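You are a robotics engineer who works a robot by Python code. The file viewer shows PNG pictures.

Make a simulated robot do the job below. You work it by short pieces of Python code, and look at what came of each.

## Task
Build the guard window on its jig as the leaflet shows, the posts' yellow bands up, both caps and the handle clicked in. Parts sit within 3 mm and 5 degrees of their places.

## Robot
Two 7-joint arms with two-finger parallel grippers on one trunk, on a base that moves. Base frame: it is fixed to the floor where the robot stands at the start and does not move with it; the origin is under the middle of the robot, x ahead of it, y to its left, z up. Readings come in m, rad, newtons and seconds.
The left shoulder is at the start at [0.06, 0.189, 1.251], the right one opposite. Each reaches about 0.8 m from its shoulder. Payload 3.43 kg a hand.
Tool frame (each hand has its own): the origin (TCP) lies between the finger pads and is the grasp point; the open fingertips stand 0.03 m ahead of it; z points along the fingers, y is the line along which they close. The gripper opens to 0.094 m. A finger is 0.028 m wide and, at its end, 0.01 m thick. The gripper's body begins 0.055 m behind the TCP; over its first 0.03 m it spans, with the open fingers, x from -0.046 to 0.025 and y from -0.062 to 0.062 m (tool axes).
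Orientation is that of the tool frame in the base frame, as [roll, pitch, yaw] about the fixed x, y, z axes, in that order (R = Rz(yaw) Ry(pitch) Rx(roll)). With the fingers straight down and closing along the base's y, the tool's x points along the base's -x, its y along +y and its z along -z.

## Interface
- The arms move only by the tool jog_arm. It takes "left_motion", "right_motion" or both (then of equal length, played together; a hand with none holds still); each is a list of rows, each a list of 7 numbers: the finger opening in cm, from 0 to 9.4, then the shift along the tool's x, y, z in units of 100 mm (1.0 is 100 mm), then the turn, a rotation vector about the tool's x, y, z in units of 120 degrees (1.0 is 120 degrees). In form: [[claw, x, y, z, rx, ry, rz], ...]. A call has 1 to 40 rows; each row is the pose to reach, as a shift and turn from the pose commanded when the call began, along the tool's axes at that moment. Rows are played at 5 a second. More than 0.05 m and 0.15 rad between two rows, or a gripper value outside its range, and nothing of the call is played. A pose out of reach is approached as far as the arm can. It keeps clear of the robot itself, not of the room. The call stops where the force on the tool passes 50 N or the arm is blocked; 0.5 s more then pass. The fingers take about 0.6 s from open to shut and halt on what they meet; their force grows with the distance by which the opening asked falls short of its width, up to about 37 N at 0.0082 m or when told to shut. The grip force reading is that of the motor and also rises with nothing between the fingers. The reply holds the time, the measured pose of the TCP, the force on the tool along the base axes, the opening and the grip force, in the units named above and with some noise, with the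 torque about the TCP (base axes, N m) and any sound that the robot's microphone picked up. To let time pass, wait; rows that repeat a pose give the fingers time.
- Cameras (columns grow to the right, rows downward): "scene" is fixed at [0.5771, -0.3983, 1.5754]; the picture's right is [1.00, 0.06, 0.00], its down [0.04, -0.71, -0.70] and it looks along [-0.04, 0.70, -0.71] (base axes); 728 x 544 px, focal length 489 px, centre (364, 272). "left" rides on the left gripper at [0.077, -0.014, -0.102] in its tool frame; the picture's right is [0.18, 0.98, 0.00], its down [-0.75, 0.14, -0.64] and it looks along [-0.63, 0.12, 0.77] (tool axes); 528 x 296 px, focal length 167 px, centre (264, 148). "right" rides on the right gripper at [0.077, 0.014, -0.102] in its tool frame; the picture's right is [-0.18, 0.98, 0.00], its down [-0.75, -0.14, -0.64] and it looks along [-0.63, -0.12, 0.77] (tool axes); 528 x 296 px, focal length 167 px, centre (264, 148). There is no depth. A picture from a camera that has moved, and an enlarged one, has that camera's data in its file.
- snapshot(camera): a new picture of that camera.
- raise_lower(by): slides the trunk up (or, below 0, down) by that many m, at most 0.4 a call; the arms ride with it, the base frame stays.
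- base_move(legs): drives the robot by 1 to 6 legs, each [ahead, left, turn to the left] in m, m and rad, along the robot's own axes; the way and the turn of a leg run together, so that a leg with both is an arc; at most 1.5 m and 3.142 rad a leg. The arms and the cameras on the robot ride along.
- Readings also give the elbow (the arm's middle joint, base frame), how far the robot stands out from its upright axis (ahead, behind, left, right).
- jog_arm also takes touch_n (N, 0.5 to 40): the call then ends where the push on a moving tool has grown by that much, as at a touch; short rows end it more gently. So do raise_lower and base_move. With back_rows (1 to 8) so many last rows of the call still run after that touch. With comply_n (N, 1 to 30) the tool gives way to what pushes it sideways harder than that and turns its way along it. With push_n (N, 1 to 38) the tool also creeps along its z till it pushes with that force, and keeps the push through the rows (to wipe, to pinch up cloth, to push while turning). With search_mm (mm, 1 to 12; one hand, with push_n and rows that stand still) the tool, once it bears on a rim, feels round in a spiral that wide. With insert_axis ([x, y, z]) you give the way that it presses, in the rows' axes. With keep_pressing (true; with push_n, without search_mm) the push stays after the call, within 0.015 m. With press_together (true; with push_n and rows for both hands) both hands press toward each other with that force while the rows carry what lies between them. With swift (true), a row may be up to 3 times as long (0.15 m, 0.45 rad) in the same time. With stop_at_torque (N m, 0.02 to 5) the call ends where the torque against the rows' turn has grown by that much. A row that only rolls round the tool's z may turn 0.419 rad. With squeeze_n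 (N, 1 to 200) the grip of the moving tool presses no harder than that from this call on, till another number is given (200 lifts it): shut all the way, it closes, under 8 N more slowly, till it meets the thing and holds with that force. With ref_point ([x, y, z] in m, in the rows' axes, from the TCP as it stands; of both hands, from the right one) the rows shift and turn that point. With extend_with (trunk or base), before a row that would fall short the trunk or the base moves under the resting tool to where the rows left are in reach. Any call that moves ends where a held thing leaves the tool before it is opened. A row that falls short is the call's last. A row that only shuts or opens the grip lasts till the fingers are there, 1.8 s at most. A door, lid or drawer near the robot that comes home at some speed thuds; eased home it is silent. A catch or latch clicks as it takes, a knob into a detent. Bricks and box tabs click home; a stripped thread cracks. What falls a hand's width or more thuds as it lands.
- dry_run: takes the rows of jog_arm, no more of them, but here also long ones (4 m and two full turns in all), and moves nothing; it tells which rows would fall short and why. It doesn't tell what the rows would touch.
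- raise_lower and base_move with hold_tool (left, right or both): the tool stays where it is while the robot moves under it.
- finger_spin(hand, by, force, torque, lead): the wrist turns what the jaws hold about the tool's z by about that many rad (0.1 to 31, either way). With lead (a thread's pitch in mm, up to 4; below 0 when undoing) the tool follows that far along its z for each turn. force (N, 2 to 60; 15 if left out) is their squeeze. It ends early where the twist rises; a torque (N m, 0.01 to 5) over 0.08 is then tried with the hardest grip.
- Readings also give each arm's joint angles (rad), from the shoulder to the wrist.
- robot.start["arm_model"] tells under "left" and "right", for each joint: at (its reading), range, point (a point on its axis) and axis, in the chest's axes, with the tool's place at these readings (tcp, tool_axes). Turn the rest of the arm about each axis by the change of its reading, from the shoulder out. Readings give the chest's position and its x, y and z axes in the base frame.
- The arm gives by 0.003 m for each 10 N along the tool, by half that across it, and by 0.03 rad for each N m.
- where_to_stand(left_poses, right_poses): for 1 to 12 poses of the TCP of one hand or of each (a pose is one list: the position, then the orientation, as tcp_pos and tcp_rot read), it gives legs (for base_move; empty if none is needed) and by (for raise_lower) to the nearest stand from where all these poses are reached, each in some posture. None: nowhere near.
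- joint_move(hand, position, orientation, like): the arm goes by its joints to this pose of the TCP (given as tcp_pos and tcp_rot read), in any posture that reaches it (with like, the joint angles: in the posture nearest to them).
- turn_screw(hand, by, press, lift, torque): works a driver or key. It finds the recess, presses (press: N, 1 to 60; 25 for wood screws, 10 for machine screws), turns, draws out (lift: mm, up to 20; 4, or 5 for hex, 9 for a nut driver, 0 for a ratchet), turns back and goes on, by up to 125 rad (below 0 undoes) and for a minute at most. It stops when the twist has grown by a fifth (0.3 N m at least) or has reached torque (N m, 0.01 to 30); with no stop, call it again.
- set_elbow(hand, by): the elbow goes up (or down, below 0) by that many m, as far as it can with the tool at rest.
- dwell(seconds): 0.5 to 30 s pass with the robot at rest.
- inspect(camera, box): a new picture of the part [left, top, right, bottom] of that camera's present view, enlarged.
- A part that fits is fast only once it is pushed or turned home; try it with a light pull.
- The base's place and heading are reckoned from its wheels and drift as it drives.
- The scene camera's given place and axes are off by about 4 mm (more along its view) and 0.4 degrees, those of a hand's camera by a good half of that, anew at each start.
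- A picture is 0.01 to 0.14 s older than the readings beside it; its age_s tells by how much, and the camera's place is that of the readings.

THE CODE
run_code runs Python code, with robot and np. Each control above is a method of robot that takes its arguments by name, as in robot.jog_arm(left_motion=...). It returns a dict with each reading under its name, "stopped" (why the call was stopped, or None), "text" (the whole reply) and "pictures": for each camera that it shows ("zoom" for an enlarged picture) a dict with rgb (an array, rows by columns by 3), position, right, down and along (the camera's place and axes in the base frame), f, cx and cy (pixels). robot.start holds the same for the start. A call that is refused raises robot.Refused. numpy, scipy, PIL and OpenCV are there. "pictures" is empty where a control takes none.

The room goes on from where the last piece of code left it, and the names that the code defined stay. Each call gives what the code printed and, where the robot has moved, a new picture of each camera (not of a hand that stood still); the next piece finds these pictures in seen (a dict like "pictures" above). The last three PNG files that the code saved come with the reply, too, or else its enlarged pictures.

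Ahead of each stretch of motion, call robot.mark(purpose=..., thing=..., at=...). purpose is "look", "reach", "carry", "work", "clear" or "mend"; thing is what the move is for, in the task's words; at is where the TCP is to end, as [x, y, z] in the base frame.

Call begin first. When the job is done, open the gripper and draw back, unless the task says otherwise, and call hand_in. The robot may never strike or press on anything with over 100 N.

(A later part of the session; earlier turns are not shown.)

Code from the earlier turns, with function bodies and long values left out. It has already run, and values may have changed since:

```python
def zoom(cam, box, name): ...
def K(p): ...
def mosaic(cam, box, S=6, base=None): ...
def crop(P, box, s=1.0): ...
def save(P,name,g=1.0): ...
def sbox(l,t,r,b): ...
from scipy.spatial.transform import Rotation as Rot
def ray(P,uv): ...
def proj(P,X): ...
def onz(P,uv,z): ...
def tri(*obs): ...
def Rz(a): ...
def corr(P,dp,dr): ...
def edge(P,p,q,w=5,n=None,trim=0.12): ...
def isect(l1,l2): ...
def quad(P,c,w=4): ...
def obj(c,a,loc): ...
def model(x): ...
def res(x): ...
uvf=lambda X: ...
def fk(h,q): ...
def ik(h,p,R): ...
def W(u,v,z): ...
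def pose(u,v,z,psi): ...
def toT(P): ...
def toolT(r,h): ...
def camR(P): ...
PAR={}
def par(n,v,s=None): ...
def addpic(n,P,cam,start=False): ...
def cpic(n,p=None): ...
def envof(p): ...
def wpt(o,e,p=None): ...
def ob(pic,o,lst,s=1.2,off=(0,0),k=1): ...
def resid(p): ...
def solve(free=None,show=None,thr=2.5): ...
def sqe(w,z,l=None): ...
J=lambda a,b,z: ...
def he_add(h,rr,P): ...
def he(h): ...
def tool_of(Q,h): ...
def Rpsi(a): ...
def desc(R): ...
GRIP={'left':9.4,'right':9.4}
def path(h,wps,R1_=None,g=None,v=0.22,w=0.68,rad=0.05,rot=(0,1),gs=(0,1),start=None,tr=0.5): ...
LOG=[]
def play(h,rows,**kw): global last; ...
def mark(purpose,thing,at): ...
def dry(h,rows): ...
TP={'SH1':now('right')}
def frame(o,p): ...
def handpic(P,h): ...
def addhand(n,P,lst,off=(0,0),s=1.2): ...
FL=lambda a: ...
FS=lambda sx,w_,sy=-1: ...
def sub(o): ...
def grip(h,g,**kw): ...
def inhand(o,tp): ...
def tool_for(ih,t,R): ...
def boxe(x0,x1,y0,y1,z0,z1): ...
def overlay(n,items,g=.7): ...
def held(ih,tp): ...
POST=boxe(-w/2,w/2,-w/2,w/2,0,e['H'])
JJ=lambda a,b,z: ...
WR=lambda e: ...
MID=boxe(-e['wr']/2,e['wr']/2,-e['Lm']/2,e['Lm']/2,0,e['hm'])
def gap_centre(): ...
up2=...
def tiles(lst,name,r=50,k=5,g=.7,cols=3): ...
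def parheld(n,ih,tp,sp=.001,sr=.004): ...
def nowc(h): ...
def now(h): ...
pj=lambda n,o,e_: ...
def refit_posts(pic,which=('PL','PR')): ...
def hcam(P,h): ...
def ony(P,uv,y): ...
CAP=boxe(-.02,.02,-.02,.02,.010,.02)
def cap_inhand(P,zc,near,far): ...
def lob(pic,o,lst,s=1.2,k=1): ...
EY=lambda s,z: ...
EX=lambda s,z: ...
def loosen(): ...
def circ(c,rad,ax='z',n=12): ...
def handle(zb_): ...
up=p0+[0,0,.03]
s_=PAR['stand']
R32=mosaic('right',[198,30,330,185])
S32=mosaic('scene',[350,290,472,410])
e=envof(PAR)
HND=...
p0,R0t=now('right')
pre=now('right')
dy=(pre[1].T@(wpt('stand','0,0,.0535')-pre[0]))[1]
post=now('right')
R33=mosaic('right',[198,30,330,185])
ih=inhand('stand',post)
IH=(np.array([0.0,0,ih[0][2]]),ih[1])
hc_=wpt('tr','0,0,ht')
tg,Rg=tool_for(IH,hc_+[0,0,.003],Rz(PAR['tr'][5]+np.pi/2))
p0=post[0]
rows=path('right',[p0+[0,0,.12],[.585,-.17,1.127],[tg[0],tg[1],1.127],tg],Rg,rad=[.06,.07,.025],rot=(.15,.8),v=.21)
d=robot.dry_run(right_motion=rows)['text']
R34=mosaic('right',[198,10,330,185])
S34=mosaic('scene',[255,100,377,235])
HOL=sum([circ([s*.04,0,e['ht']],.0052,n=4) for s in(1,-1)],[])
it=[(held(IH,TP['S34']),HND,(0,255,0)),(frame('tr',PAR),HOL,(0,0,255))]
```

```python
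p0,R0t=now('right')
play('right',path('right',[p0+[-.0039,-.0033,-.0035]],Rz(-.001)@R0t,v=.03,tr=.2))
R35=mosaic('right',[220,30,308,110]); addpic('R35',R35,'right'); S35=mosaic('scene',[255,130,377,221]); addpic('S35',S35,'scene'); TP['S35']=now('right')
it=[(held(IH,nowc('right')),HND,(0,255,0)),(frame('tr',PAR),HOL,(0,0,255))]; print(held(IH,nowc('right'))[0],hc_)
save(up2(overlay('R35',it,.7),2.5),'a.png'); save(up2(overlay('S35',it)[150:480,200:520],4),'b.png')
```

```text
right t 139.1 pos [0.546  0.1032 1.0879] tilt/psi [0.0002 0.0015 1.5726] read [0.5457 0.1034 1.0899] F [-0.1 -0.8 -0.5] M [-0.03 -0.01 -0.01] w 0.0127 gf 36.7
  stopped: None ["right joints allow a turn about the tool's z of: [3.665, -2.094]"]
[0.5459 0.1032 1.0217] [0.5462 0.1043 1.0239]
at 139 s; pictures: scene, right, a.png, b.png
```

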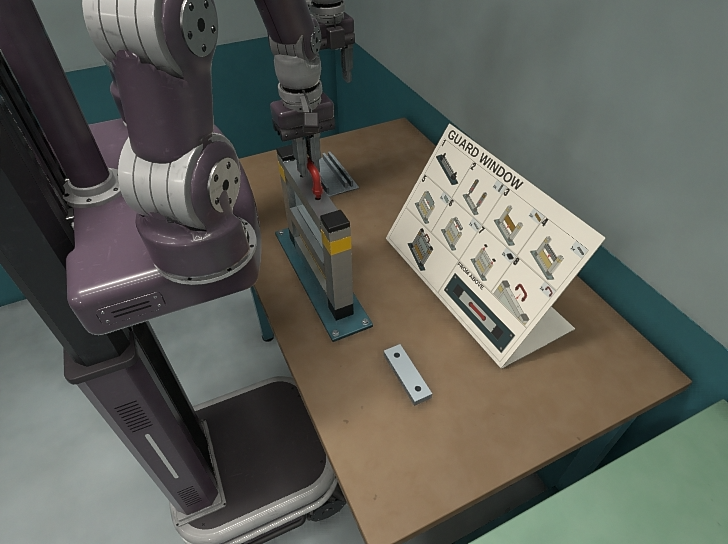

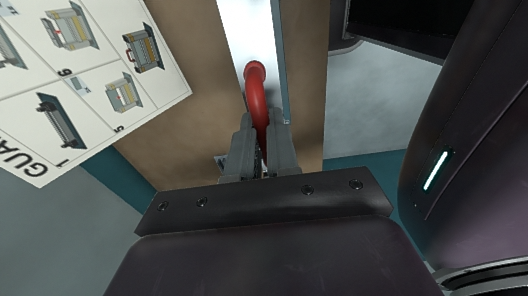

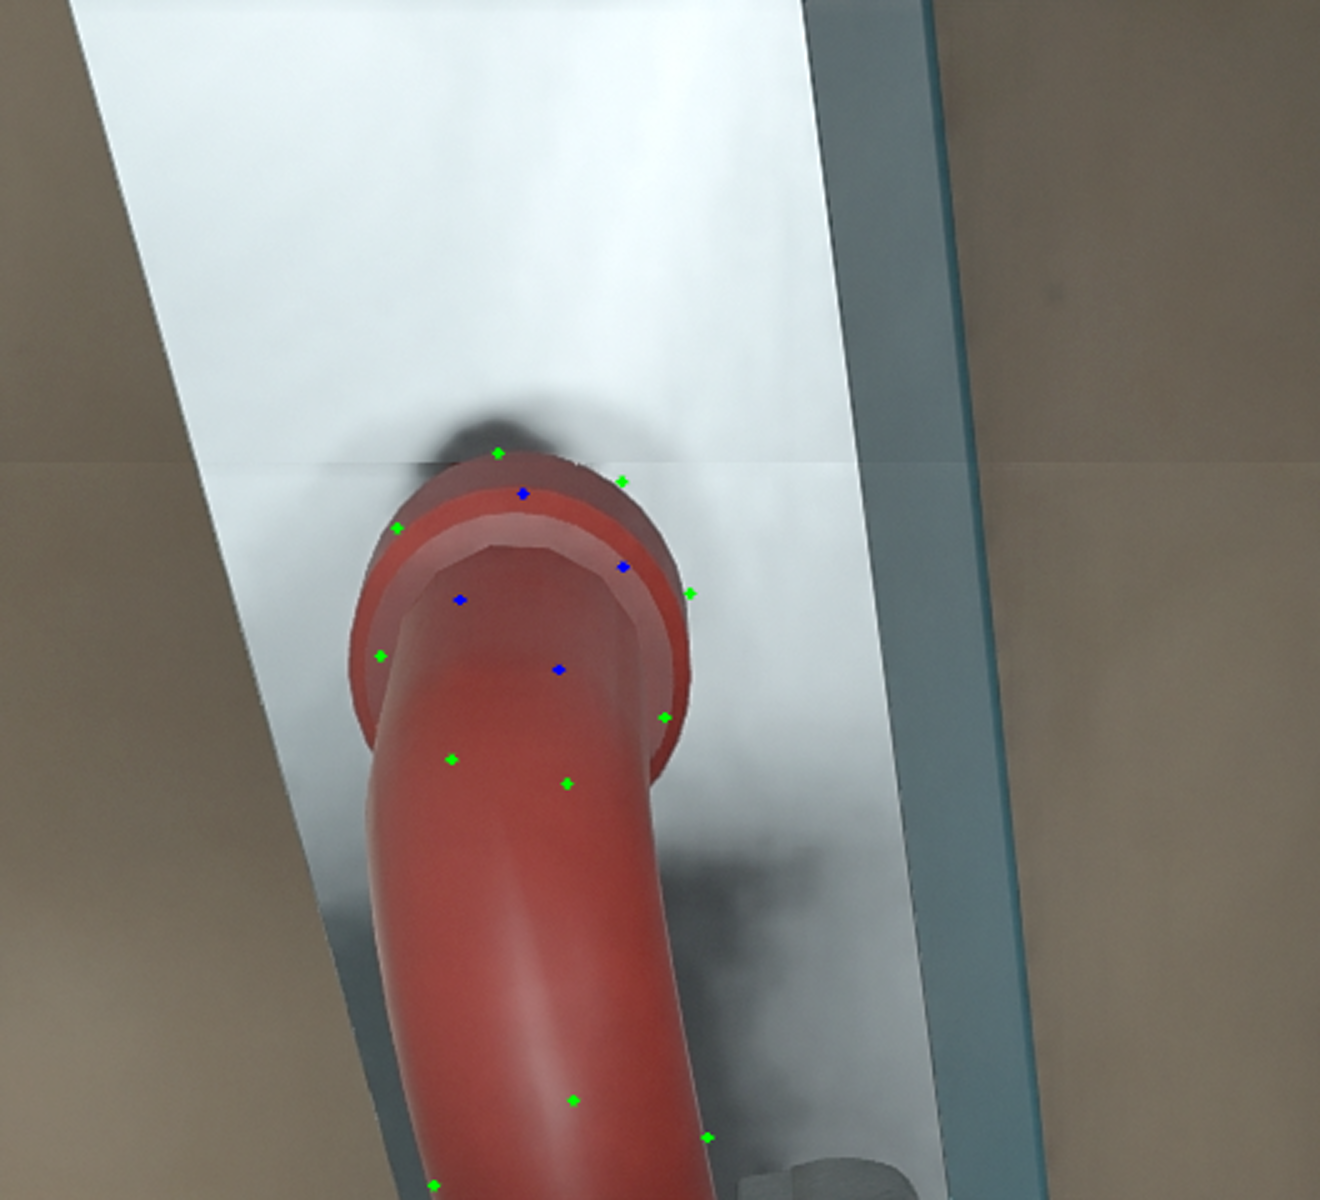

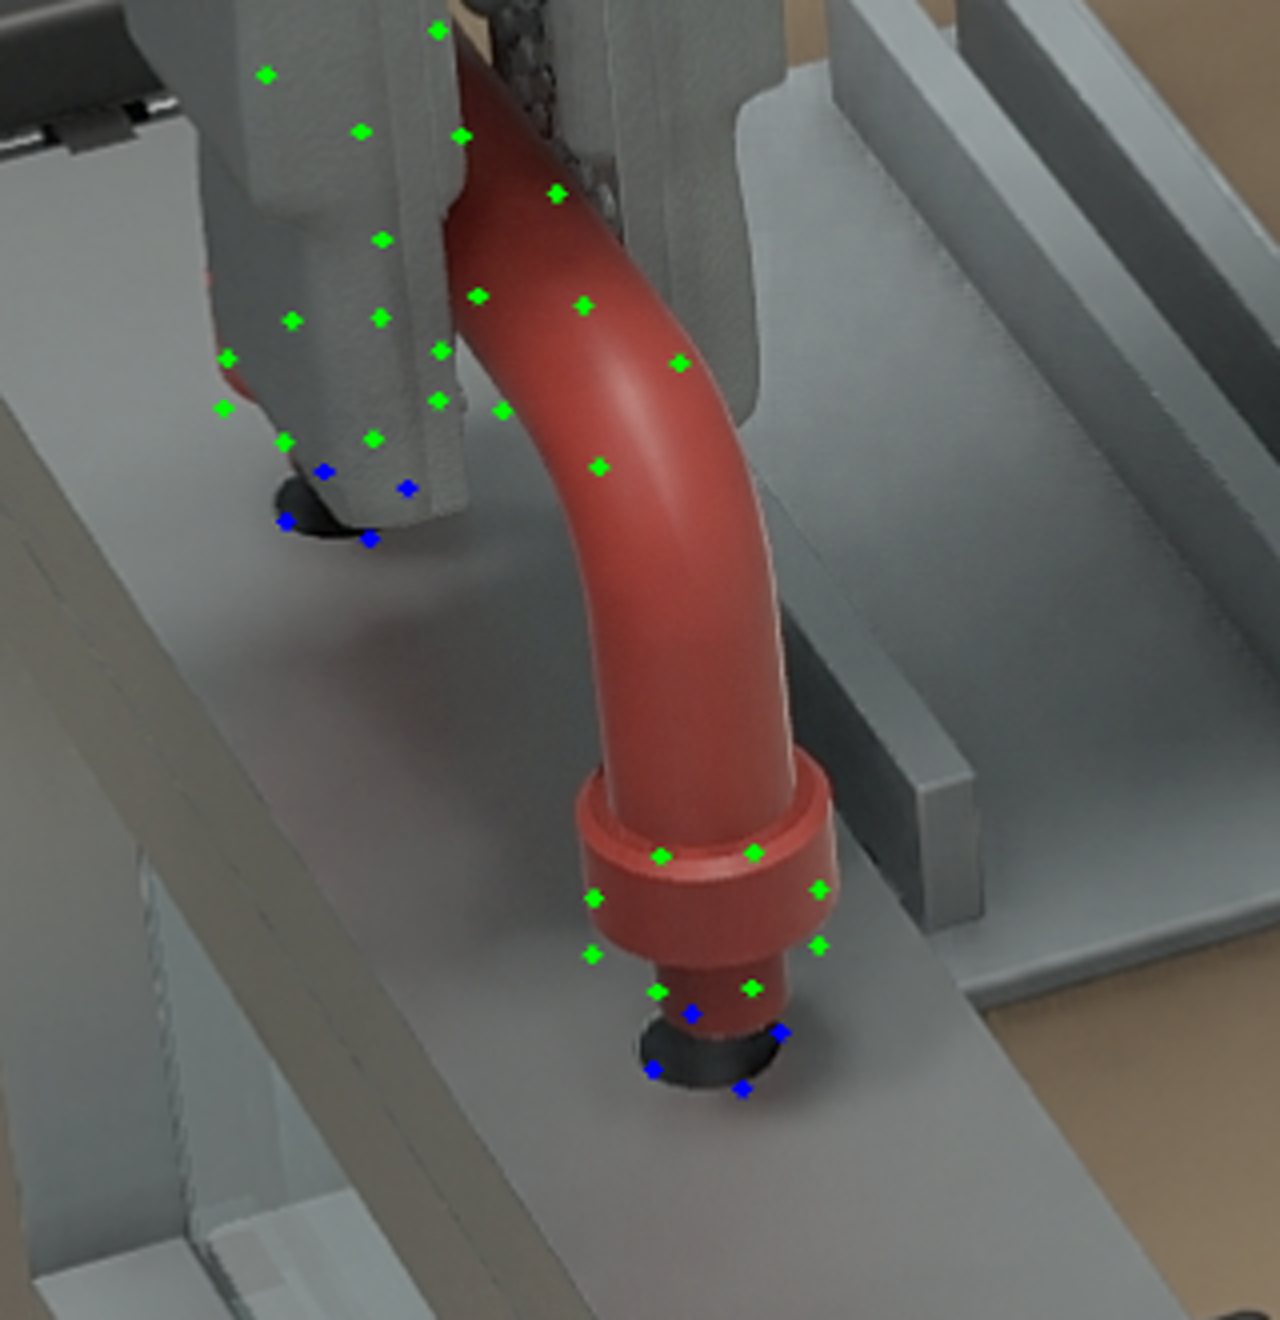

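```python
p0,R0t=now('right'); ph=p0.copy(); dlt=np.array([-.0008,.001,0])
r=play('right',path('right',[p0+dlt-[0,0,.0015],p0+dlt-[0,0,.0105]],v=.015,tr=.2,rad=.001),touch_n=6); print(now('right')[0]-ph)
a=mosaic('scene',[255,130,377,221]); save(up2(a['rgb'][150:480,200:520],4),'b.png',.7)
```

```text
right t 141.0 pos [0.5449 0.1066 1.0793] tilt/psi [0.0011 0.0002 1.5714] read [0.5458 0.1044 1.0791] F [ 0.7 -0.2 -1.1] M [ 0.02 -0.03 -0.04] w 0.0127 gf 37.4
  stopped: None ["right joints allow a turn about the tool's z of: [3.665, -2.094]"]
[-0.0005  0.0022 -0.0097]
at 141 s; pictures: scene, right, b.png
```

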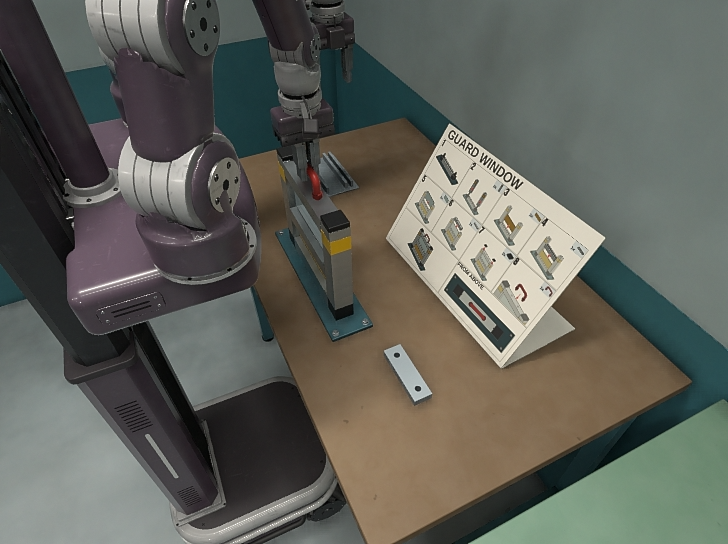

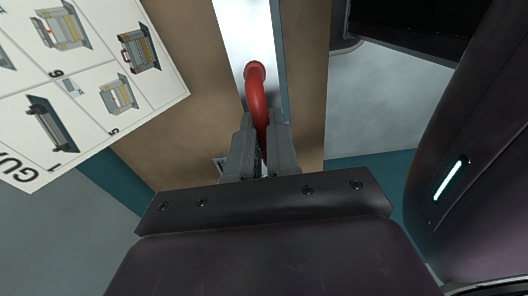

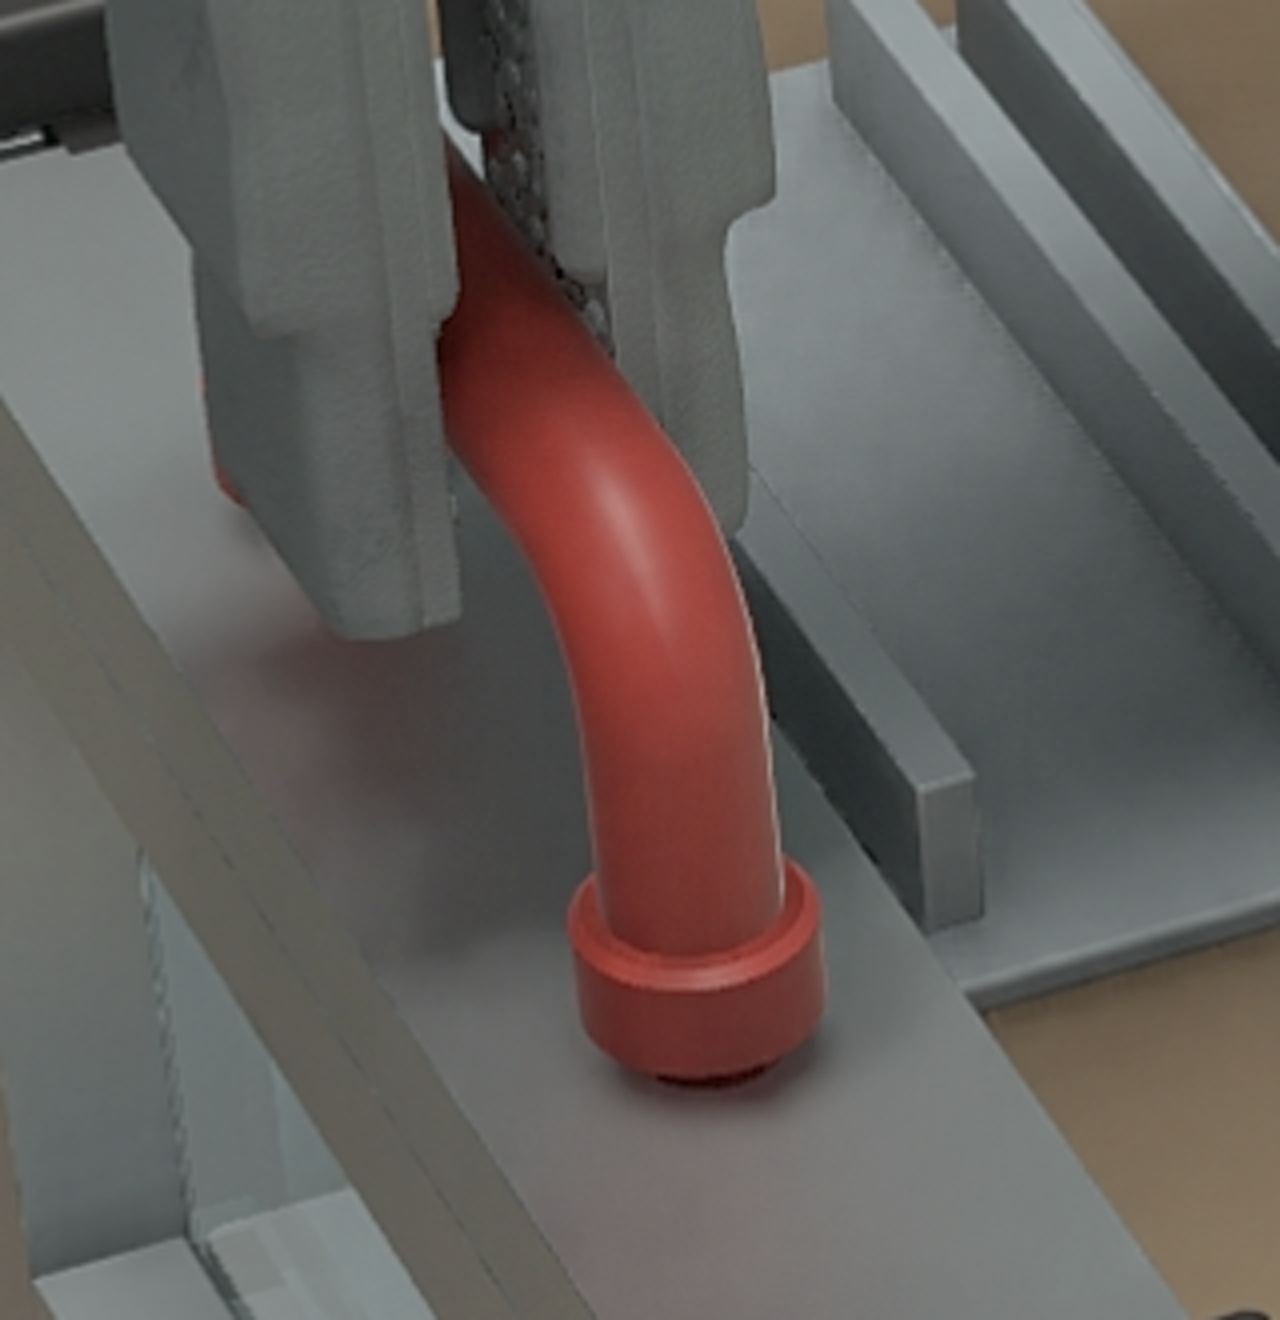

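```python
p0,R0t=now('right'); mark('work','handle',p0-[0,0,.0045])
r=play('right',path('right',[p0-[0,0,.017]],v=.018,tr=.2),touch_n=27); print(now('right')[0]-p0)
a=mosaic('scene',[255,130,377,221]); save(up2(a['rgb'][150:480,200:520],4),'b.png',.7)
```

```text
right t 142.8 pos [0.5452 0.104  1.0736] tilt/psi [0.0024 0.0001 1.5721] read [0.5443 0.1038 1.0755] F [0.8 0.7 3.2] M [ 0.01 -0.   -0.01] w 0.0127 gf 36.9
  stopped: stopped in row 6 (right hand): the force on the tool changed by as much as was asked; the commanded pose now lies on the row's line, as far along as the tool got ["right joints allow a turn about the tool's z of: [3.665, -2.094]", 'heard: snap', "stopped in row 6 (right hand): the force on the tool changed by as much as was asked; the commanded pose now lies on the row's line, as far along as the tool got"]
[-0.0006 -0.0016 -0.0047]
at 143 s; pictures: scene, right, b.png
```

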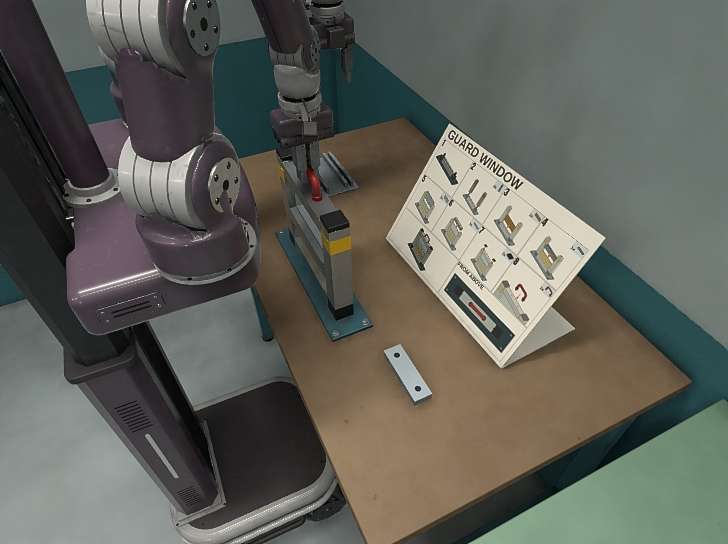

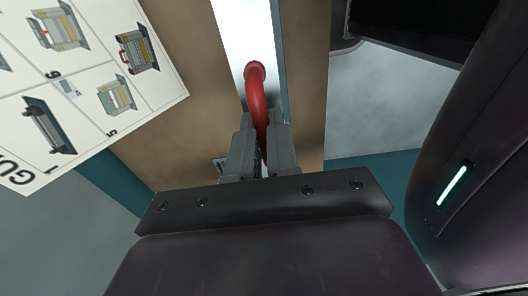

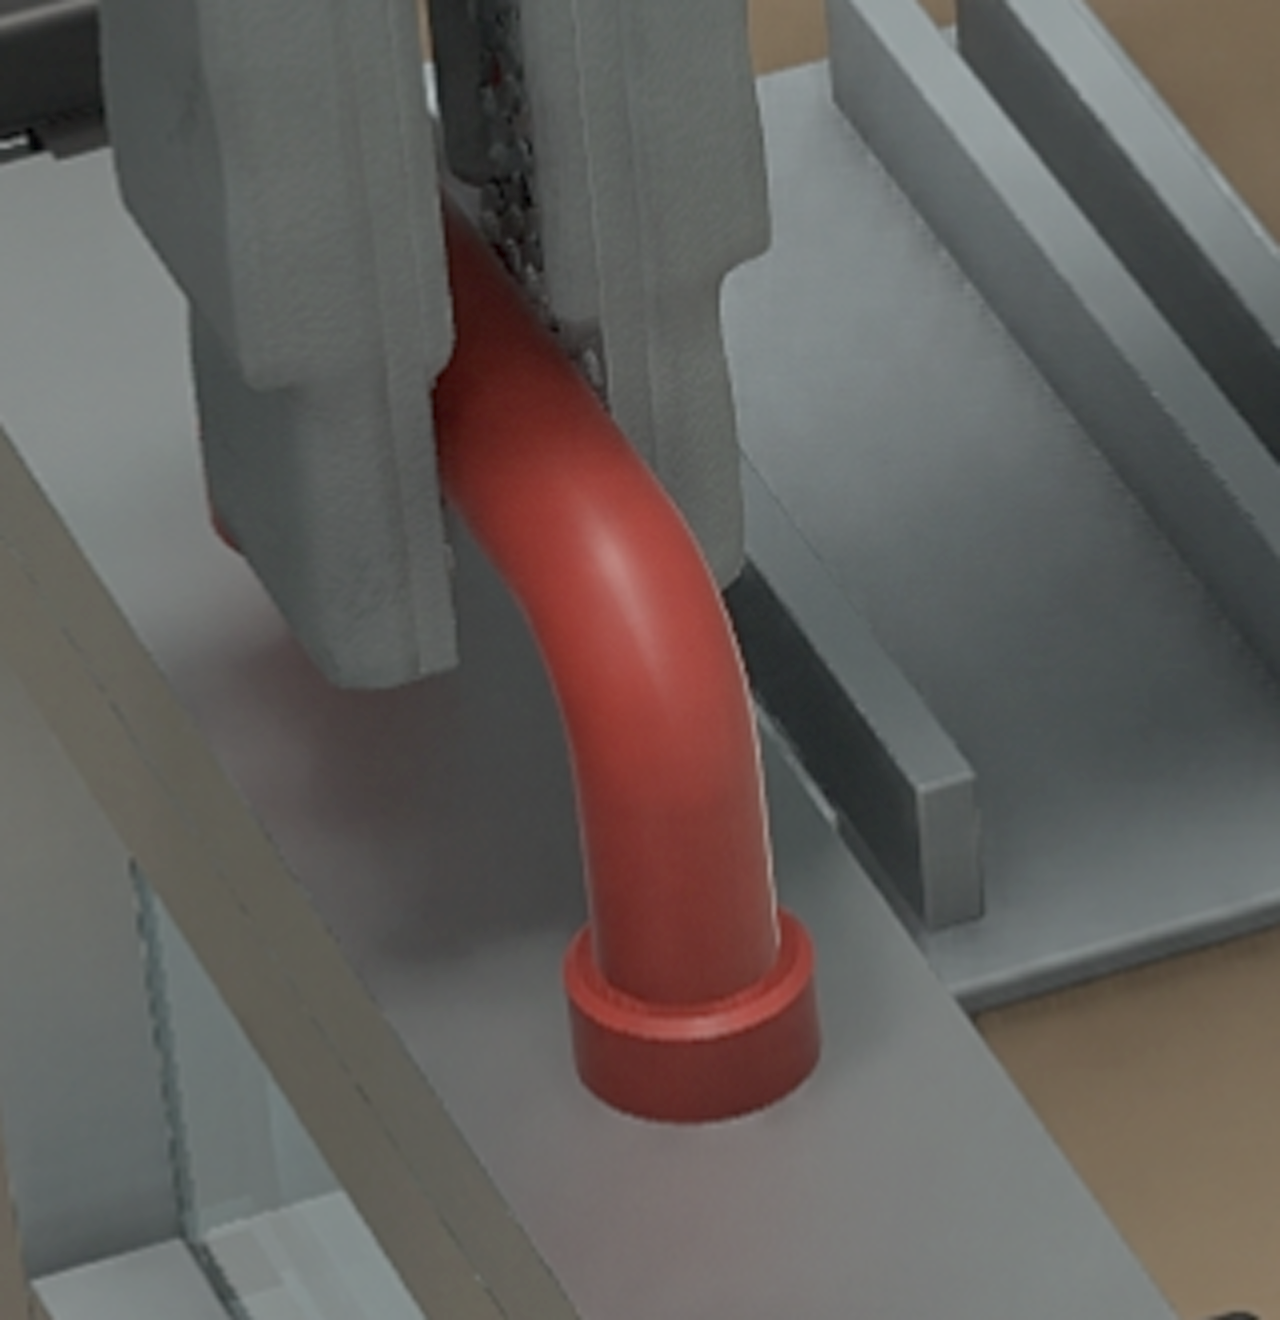

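```python
r=play('right',[[0,0,-.005,-z_,0,0,0] for z_ in(.02,.037,.037,.037)])
a=mosaic('scene',[255,130,377,240]); save(up2(a['rgb'],2),'b.png',.7)
```

```text
right t 143.8 pos [0.5451 0.1036 1.075 ] tilt/psi [0.001  0.0002 1.5741] read [0.5441 0.1033 1.0755] F [ 0.5  1.  -8.2] M [ 0.01 -0.    0.01] w 0.0127 gf 36.9
  stopped: None ['left_mean force: [-0.19, -0.28, -0.19]', 'right_mean force: [-0.04, 0.14, -7.67]', "right joints allow a turn about the tool's z of: [3.665, -2.094]"]
at 144 s; pictures: scene, b.png
```

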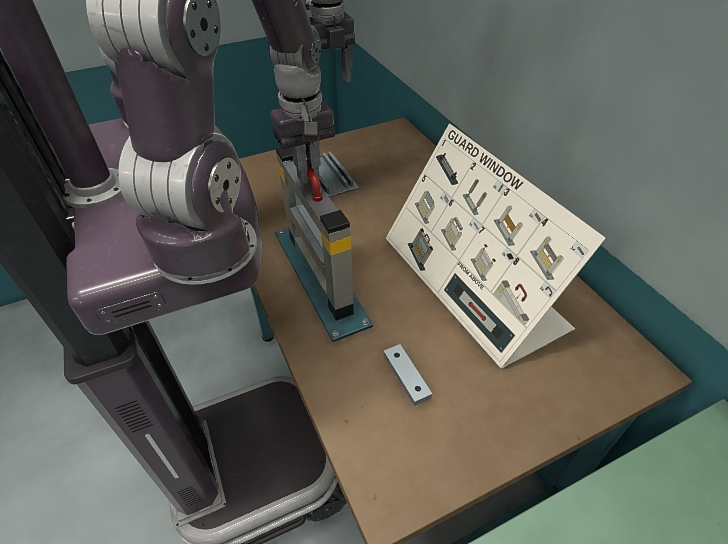

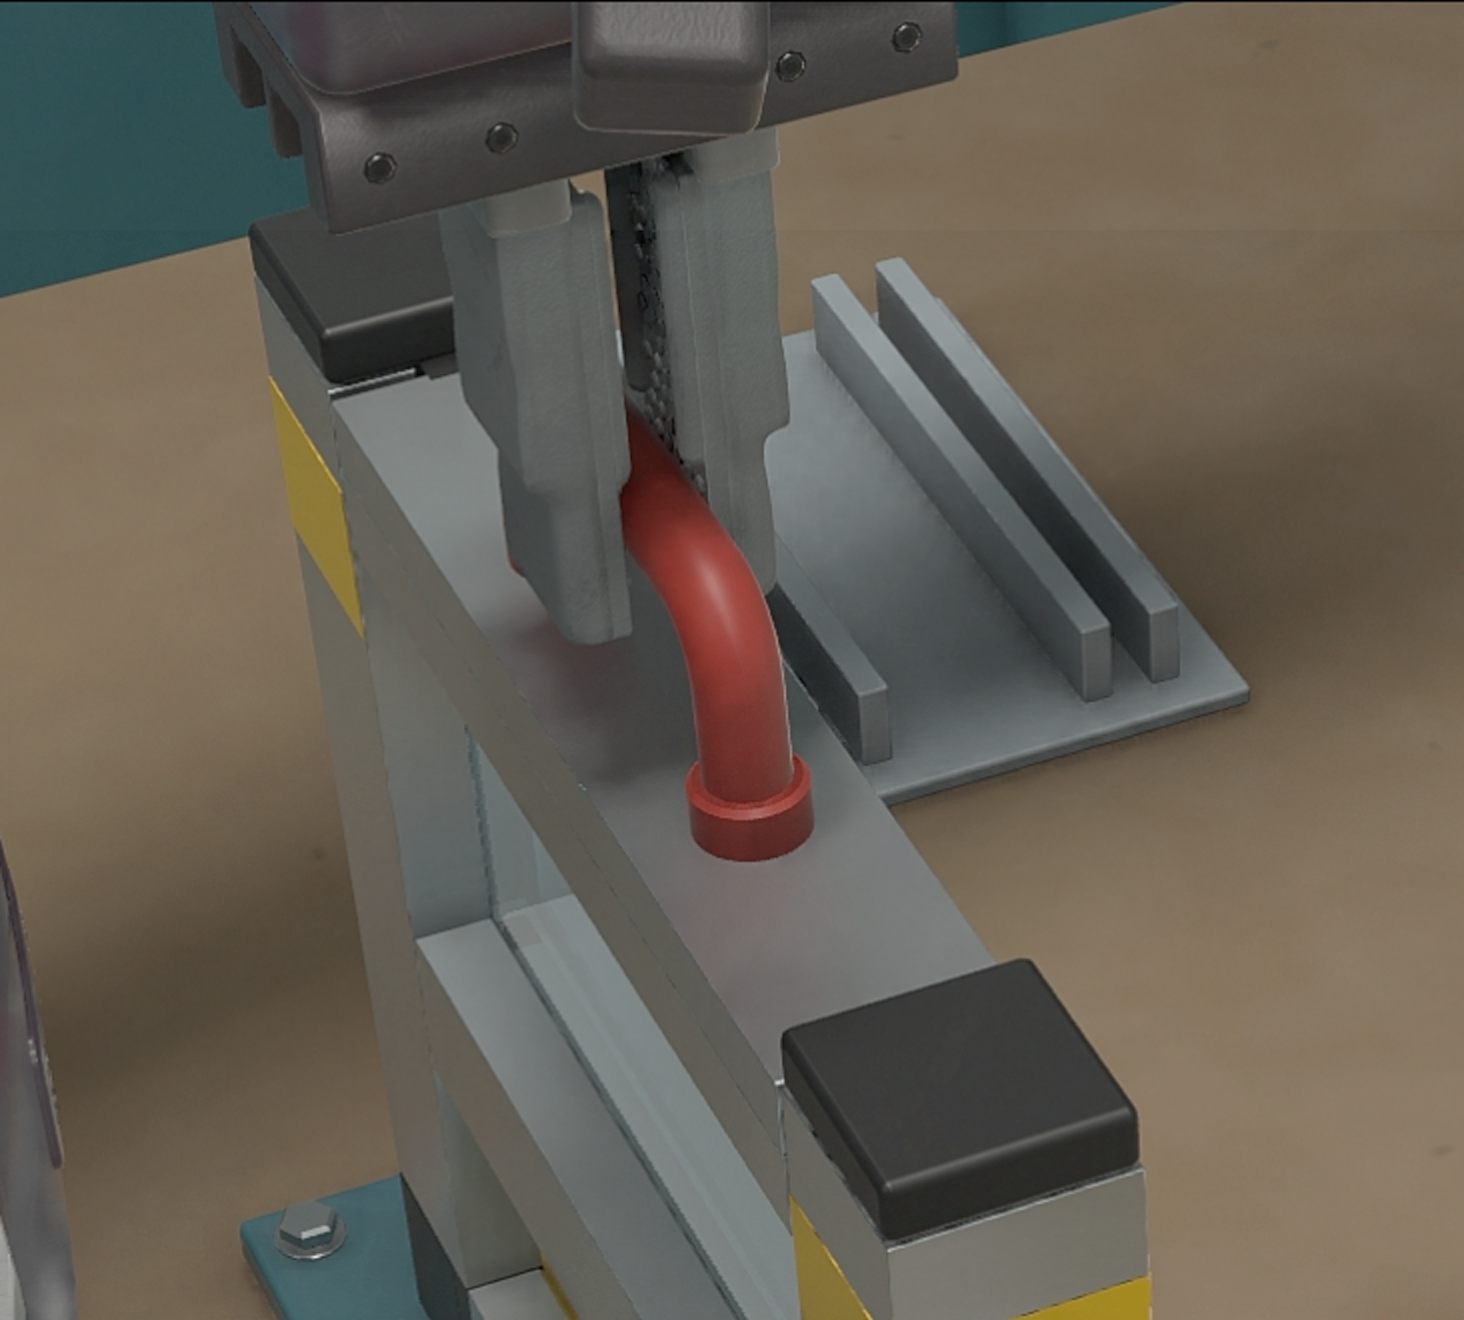

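```python
p0,R0t=now('right'); park=np.array([.615,-.09,1.16])
GRIP['right']=5.0
rows=[[0,0,-.005,.028,0,0,0],[5.0,0,-.005,.028,0,0,0]]+path('right',[[p0[0],p0[1],1.155],park],g=9.4,v=.2,rad=.04)
d=robot.dry_run(right_motion=rows)['text']; print(d); assert d.startswith('every row')
mark('clear','handle',park); play('right',rows)
SF=mosaic('scene',[260,130,385,345]); addpic('SF',SF,'scene'); LF=mosaic('left',[110,50,230,190]); addpic('LF',LF,'left')
Jt,JR=frame('jig',PAR); e=envof(PAR)
at=lambda y,z:(Jt+JR@[0,y,z],JR)
it=[(at(s*e['Lj']/2,e['hb']),POST,(255,0,0)) for s in(1,-1)]+[(at(s*e['Lj']/2,e['hb']+e['H']-.01),CAP,(0,255,255)) for s in(1,-1)]+[(at(0,e['hb']+e['H']-e['hm']),MID,(0,0,255)),(at(0,.881-e['zt']),MID,(0,0,255)),(at(0,e['hb']+e['H']-.015),HND,(0,255,0))]
save(up2(overlay('SF',it),1.3),'a.png'); save(up2(LF['rgb'],1.5),'b.png',.7)
print([ (l['time_s'],[x for x in l['text'].split('\n') if x.startswith('heard')]) for l in LOG if 'heard' in l['text']])
```

```text
every row is in reach
right t 146.8 pos [ 0.6166 -0.0899  1.1651] tilt/psi [0.0013 0.0024 1.5673] read [ 0.6157 -0.0908  1.1661] F [-0.9 -0.1 -0.3] M [0.   0.01 0.  ] w 0.0922 gf 0.0
  stopped: None ["right joints allow a turn about the tool's z of: [4.363, -1.396]"]
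[(110.6, ['heard: snap']), (127.7, ['heard: snap']), (142.8, ['heard: snap'])]
at 147 s; pictures: scene, right, a.png, b.png
```

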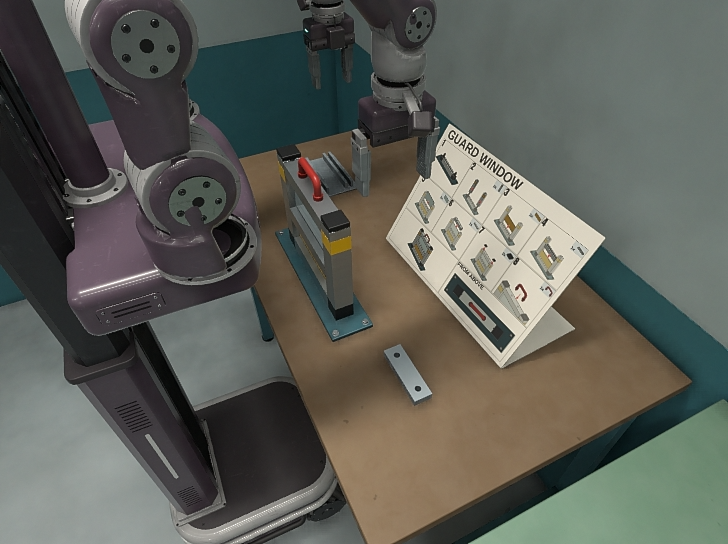

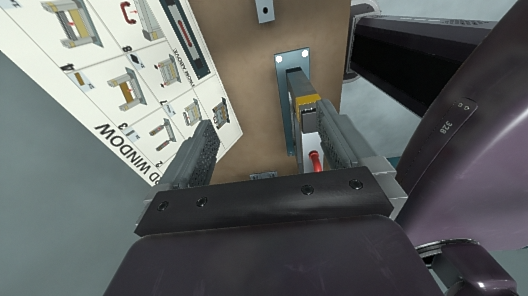

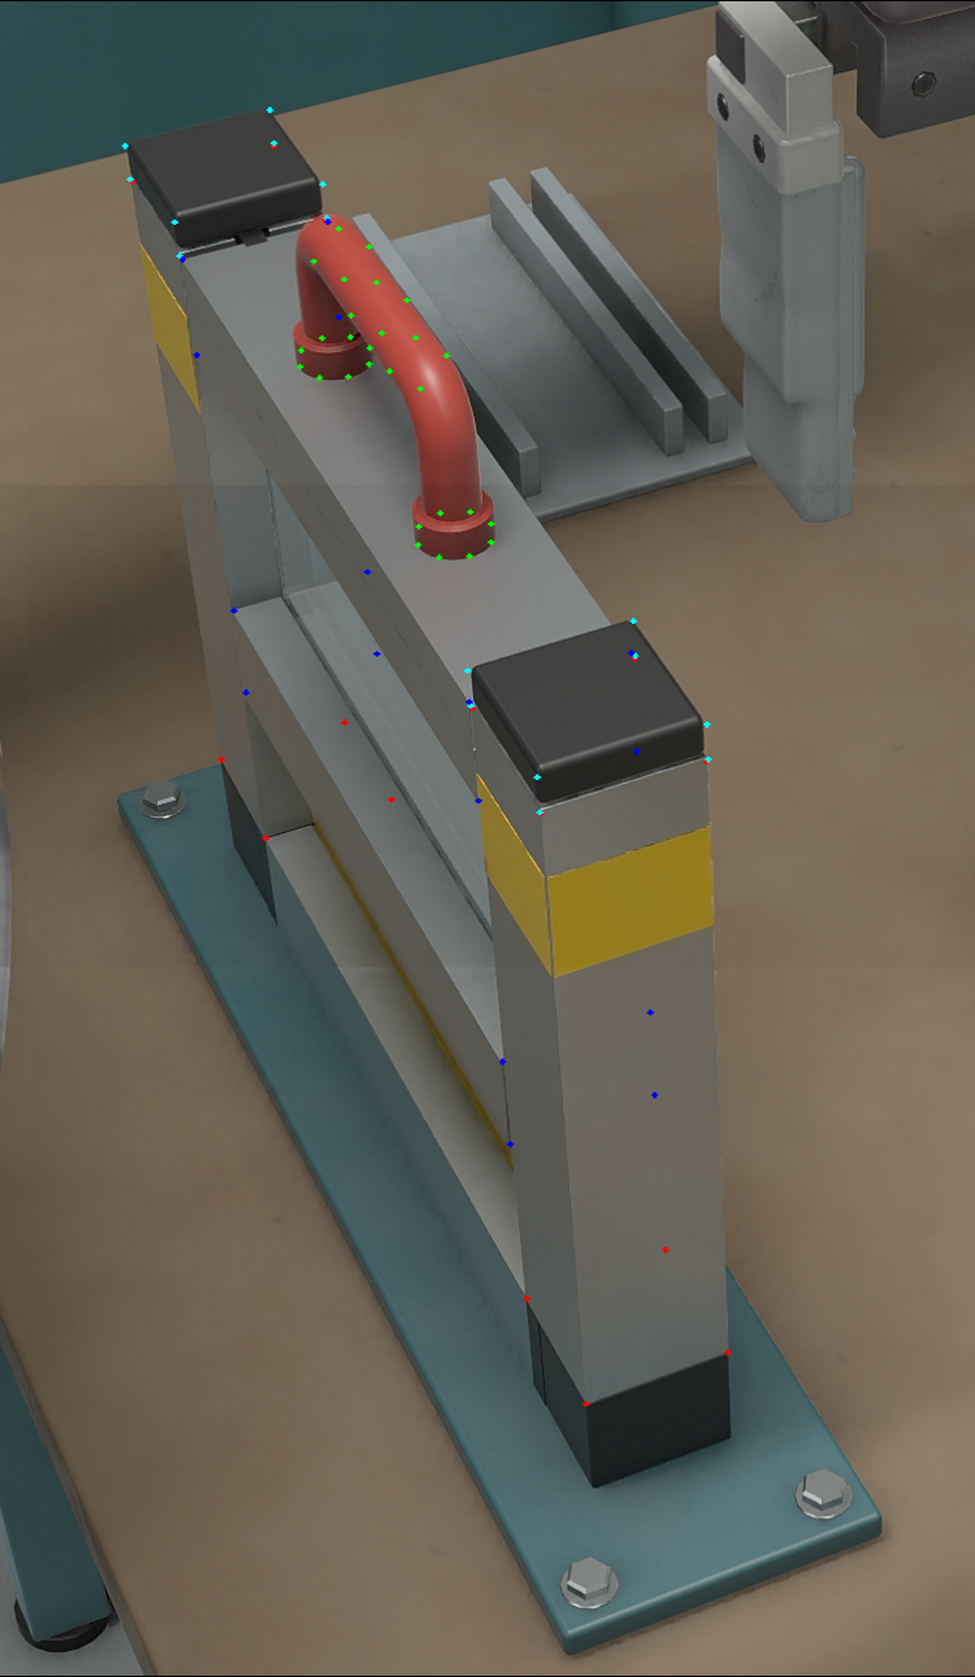

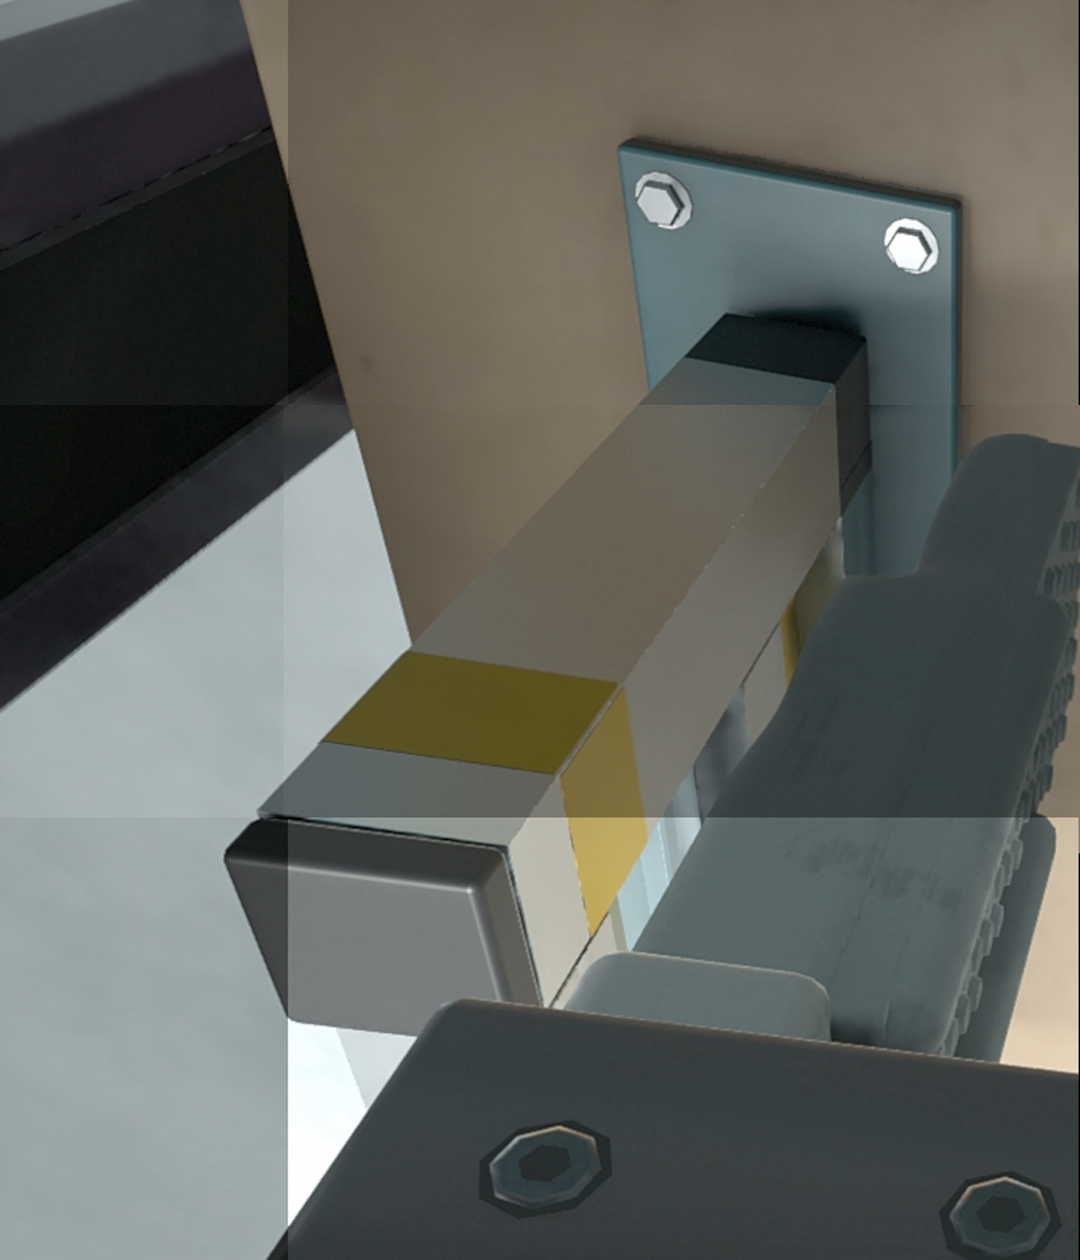

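Request:
hand_in()

```text
Handed in.
```

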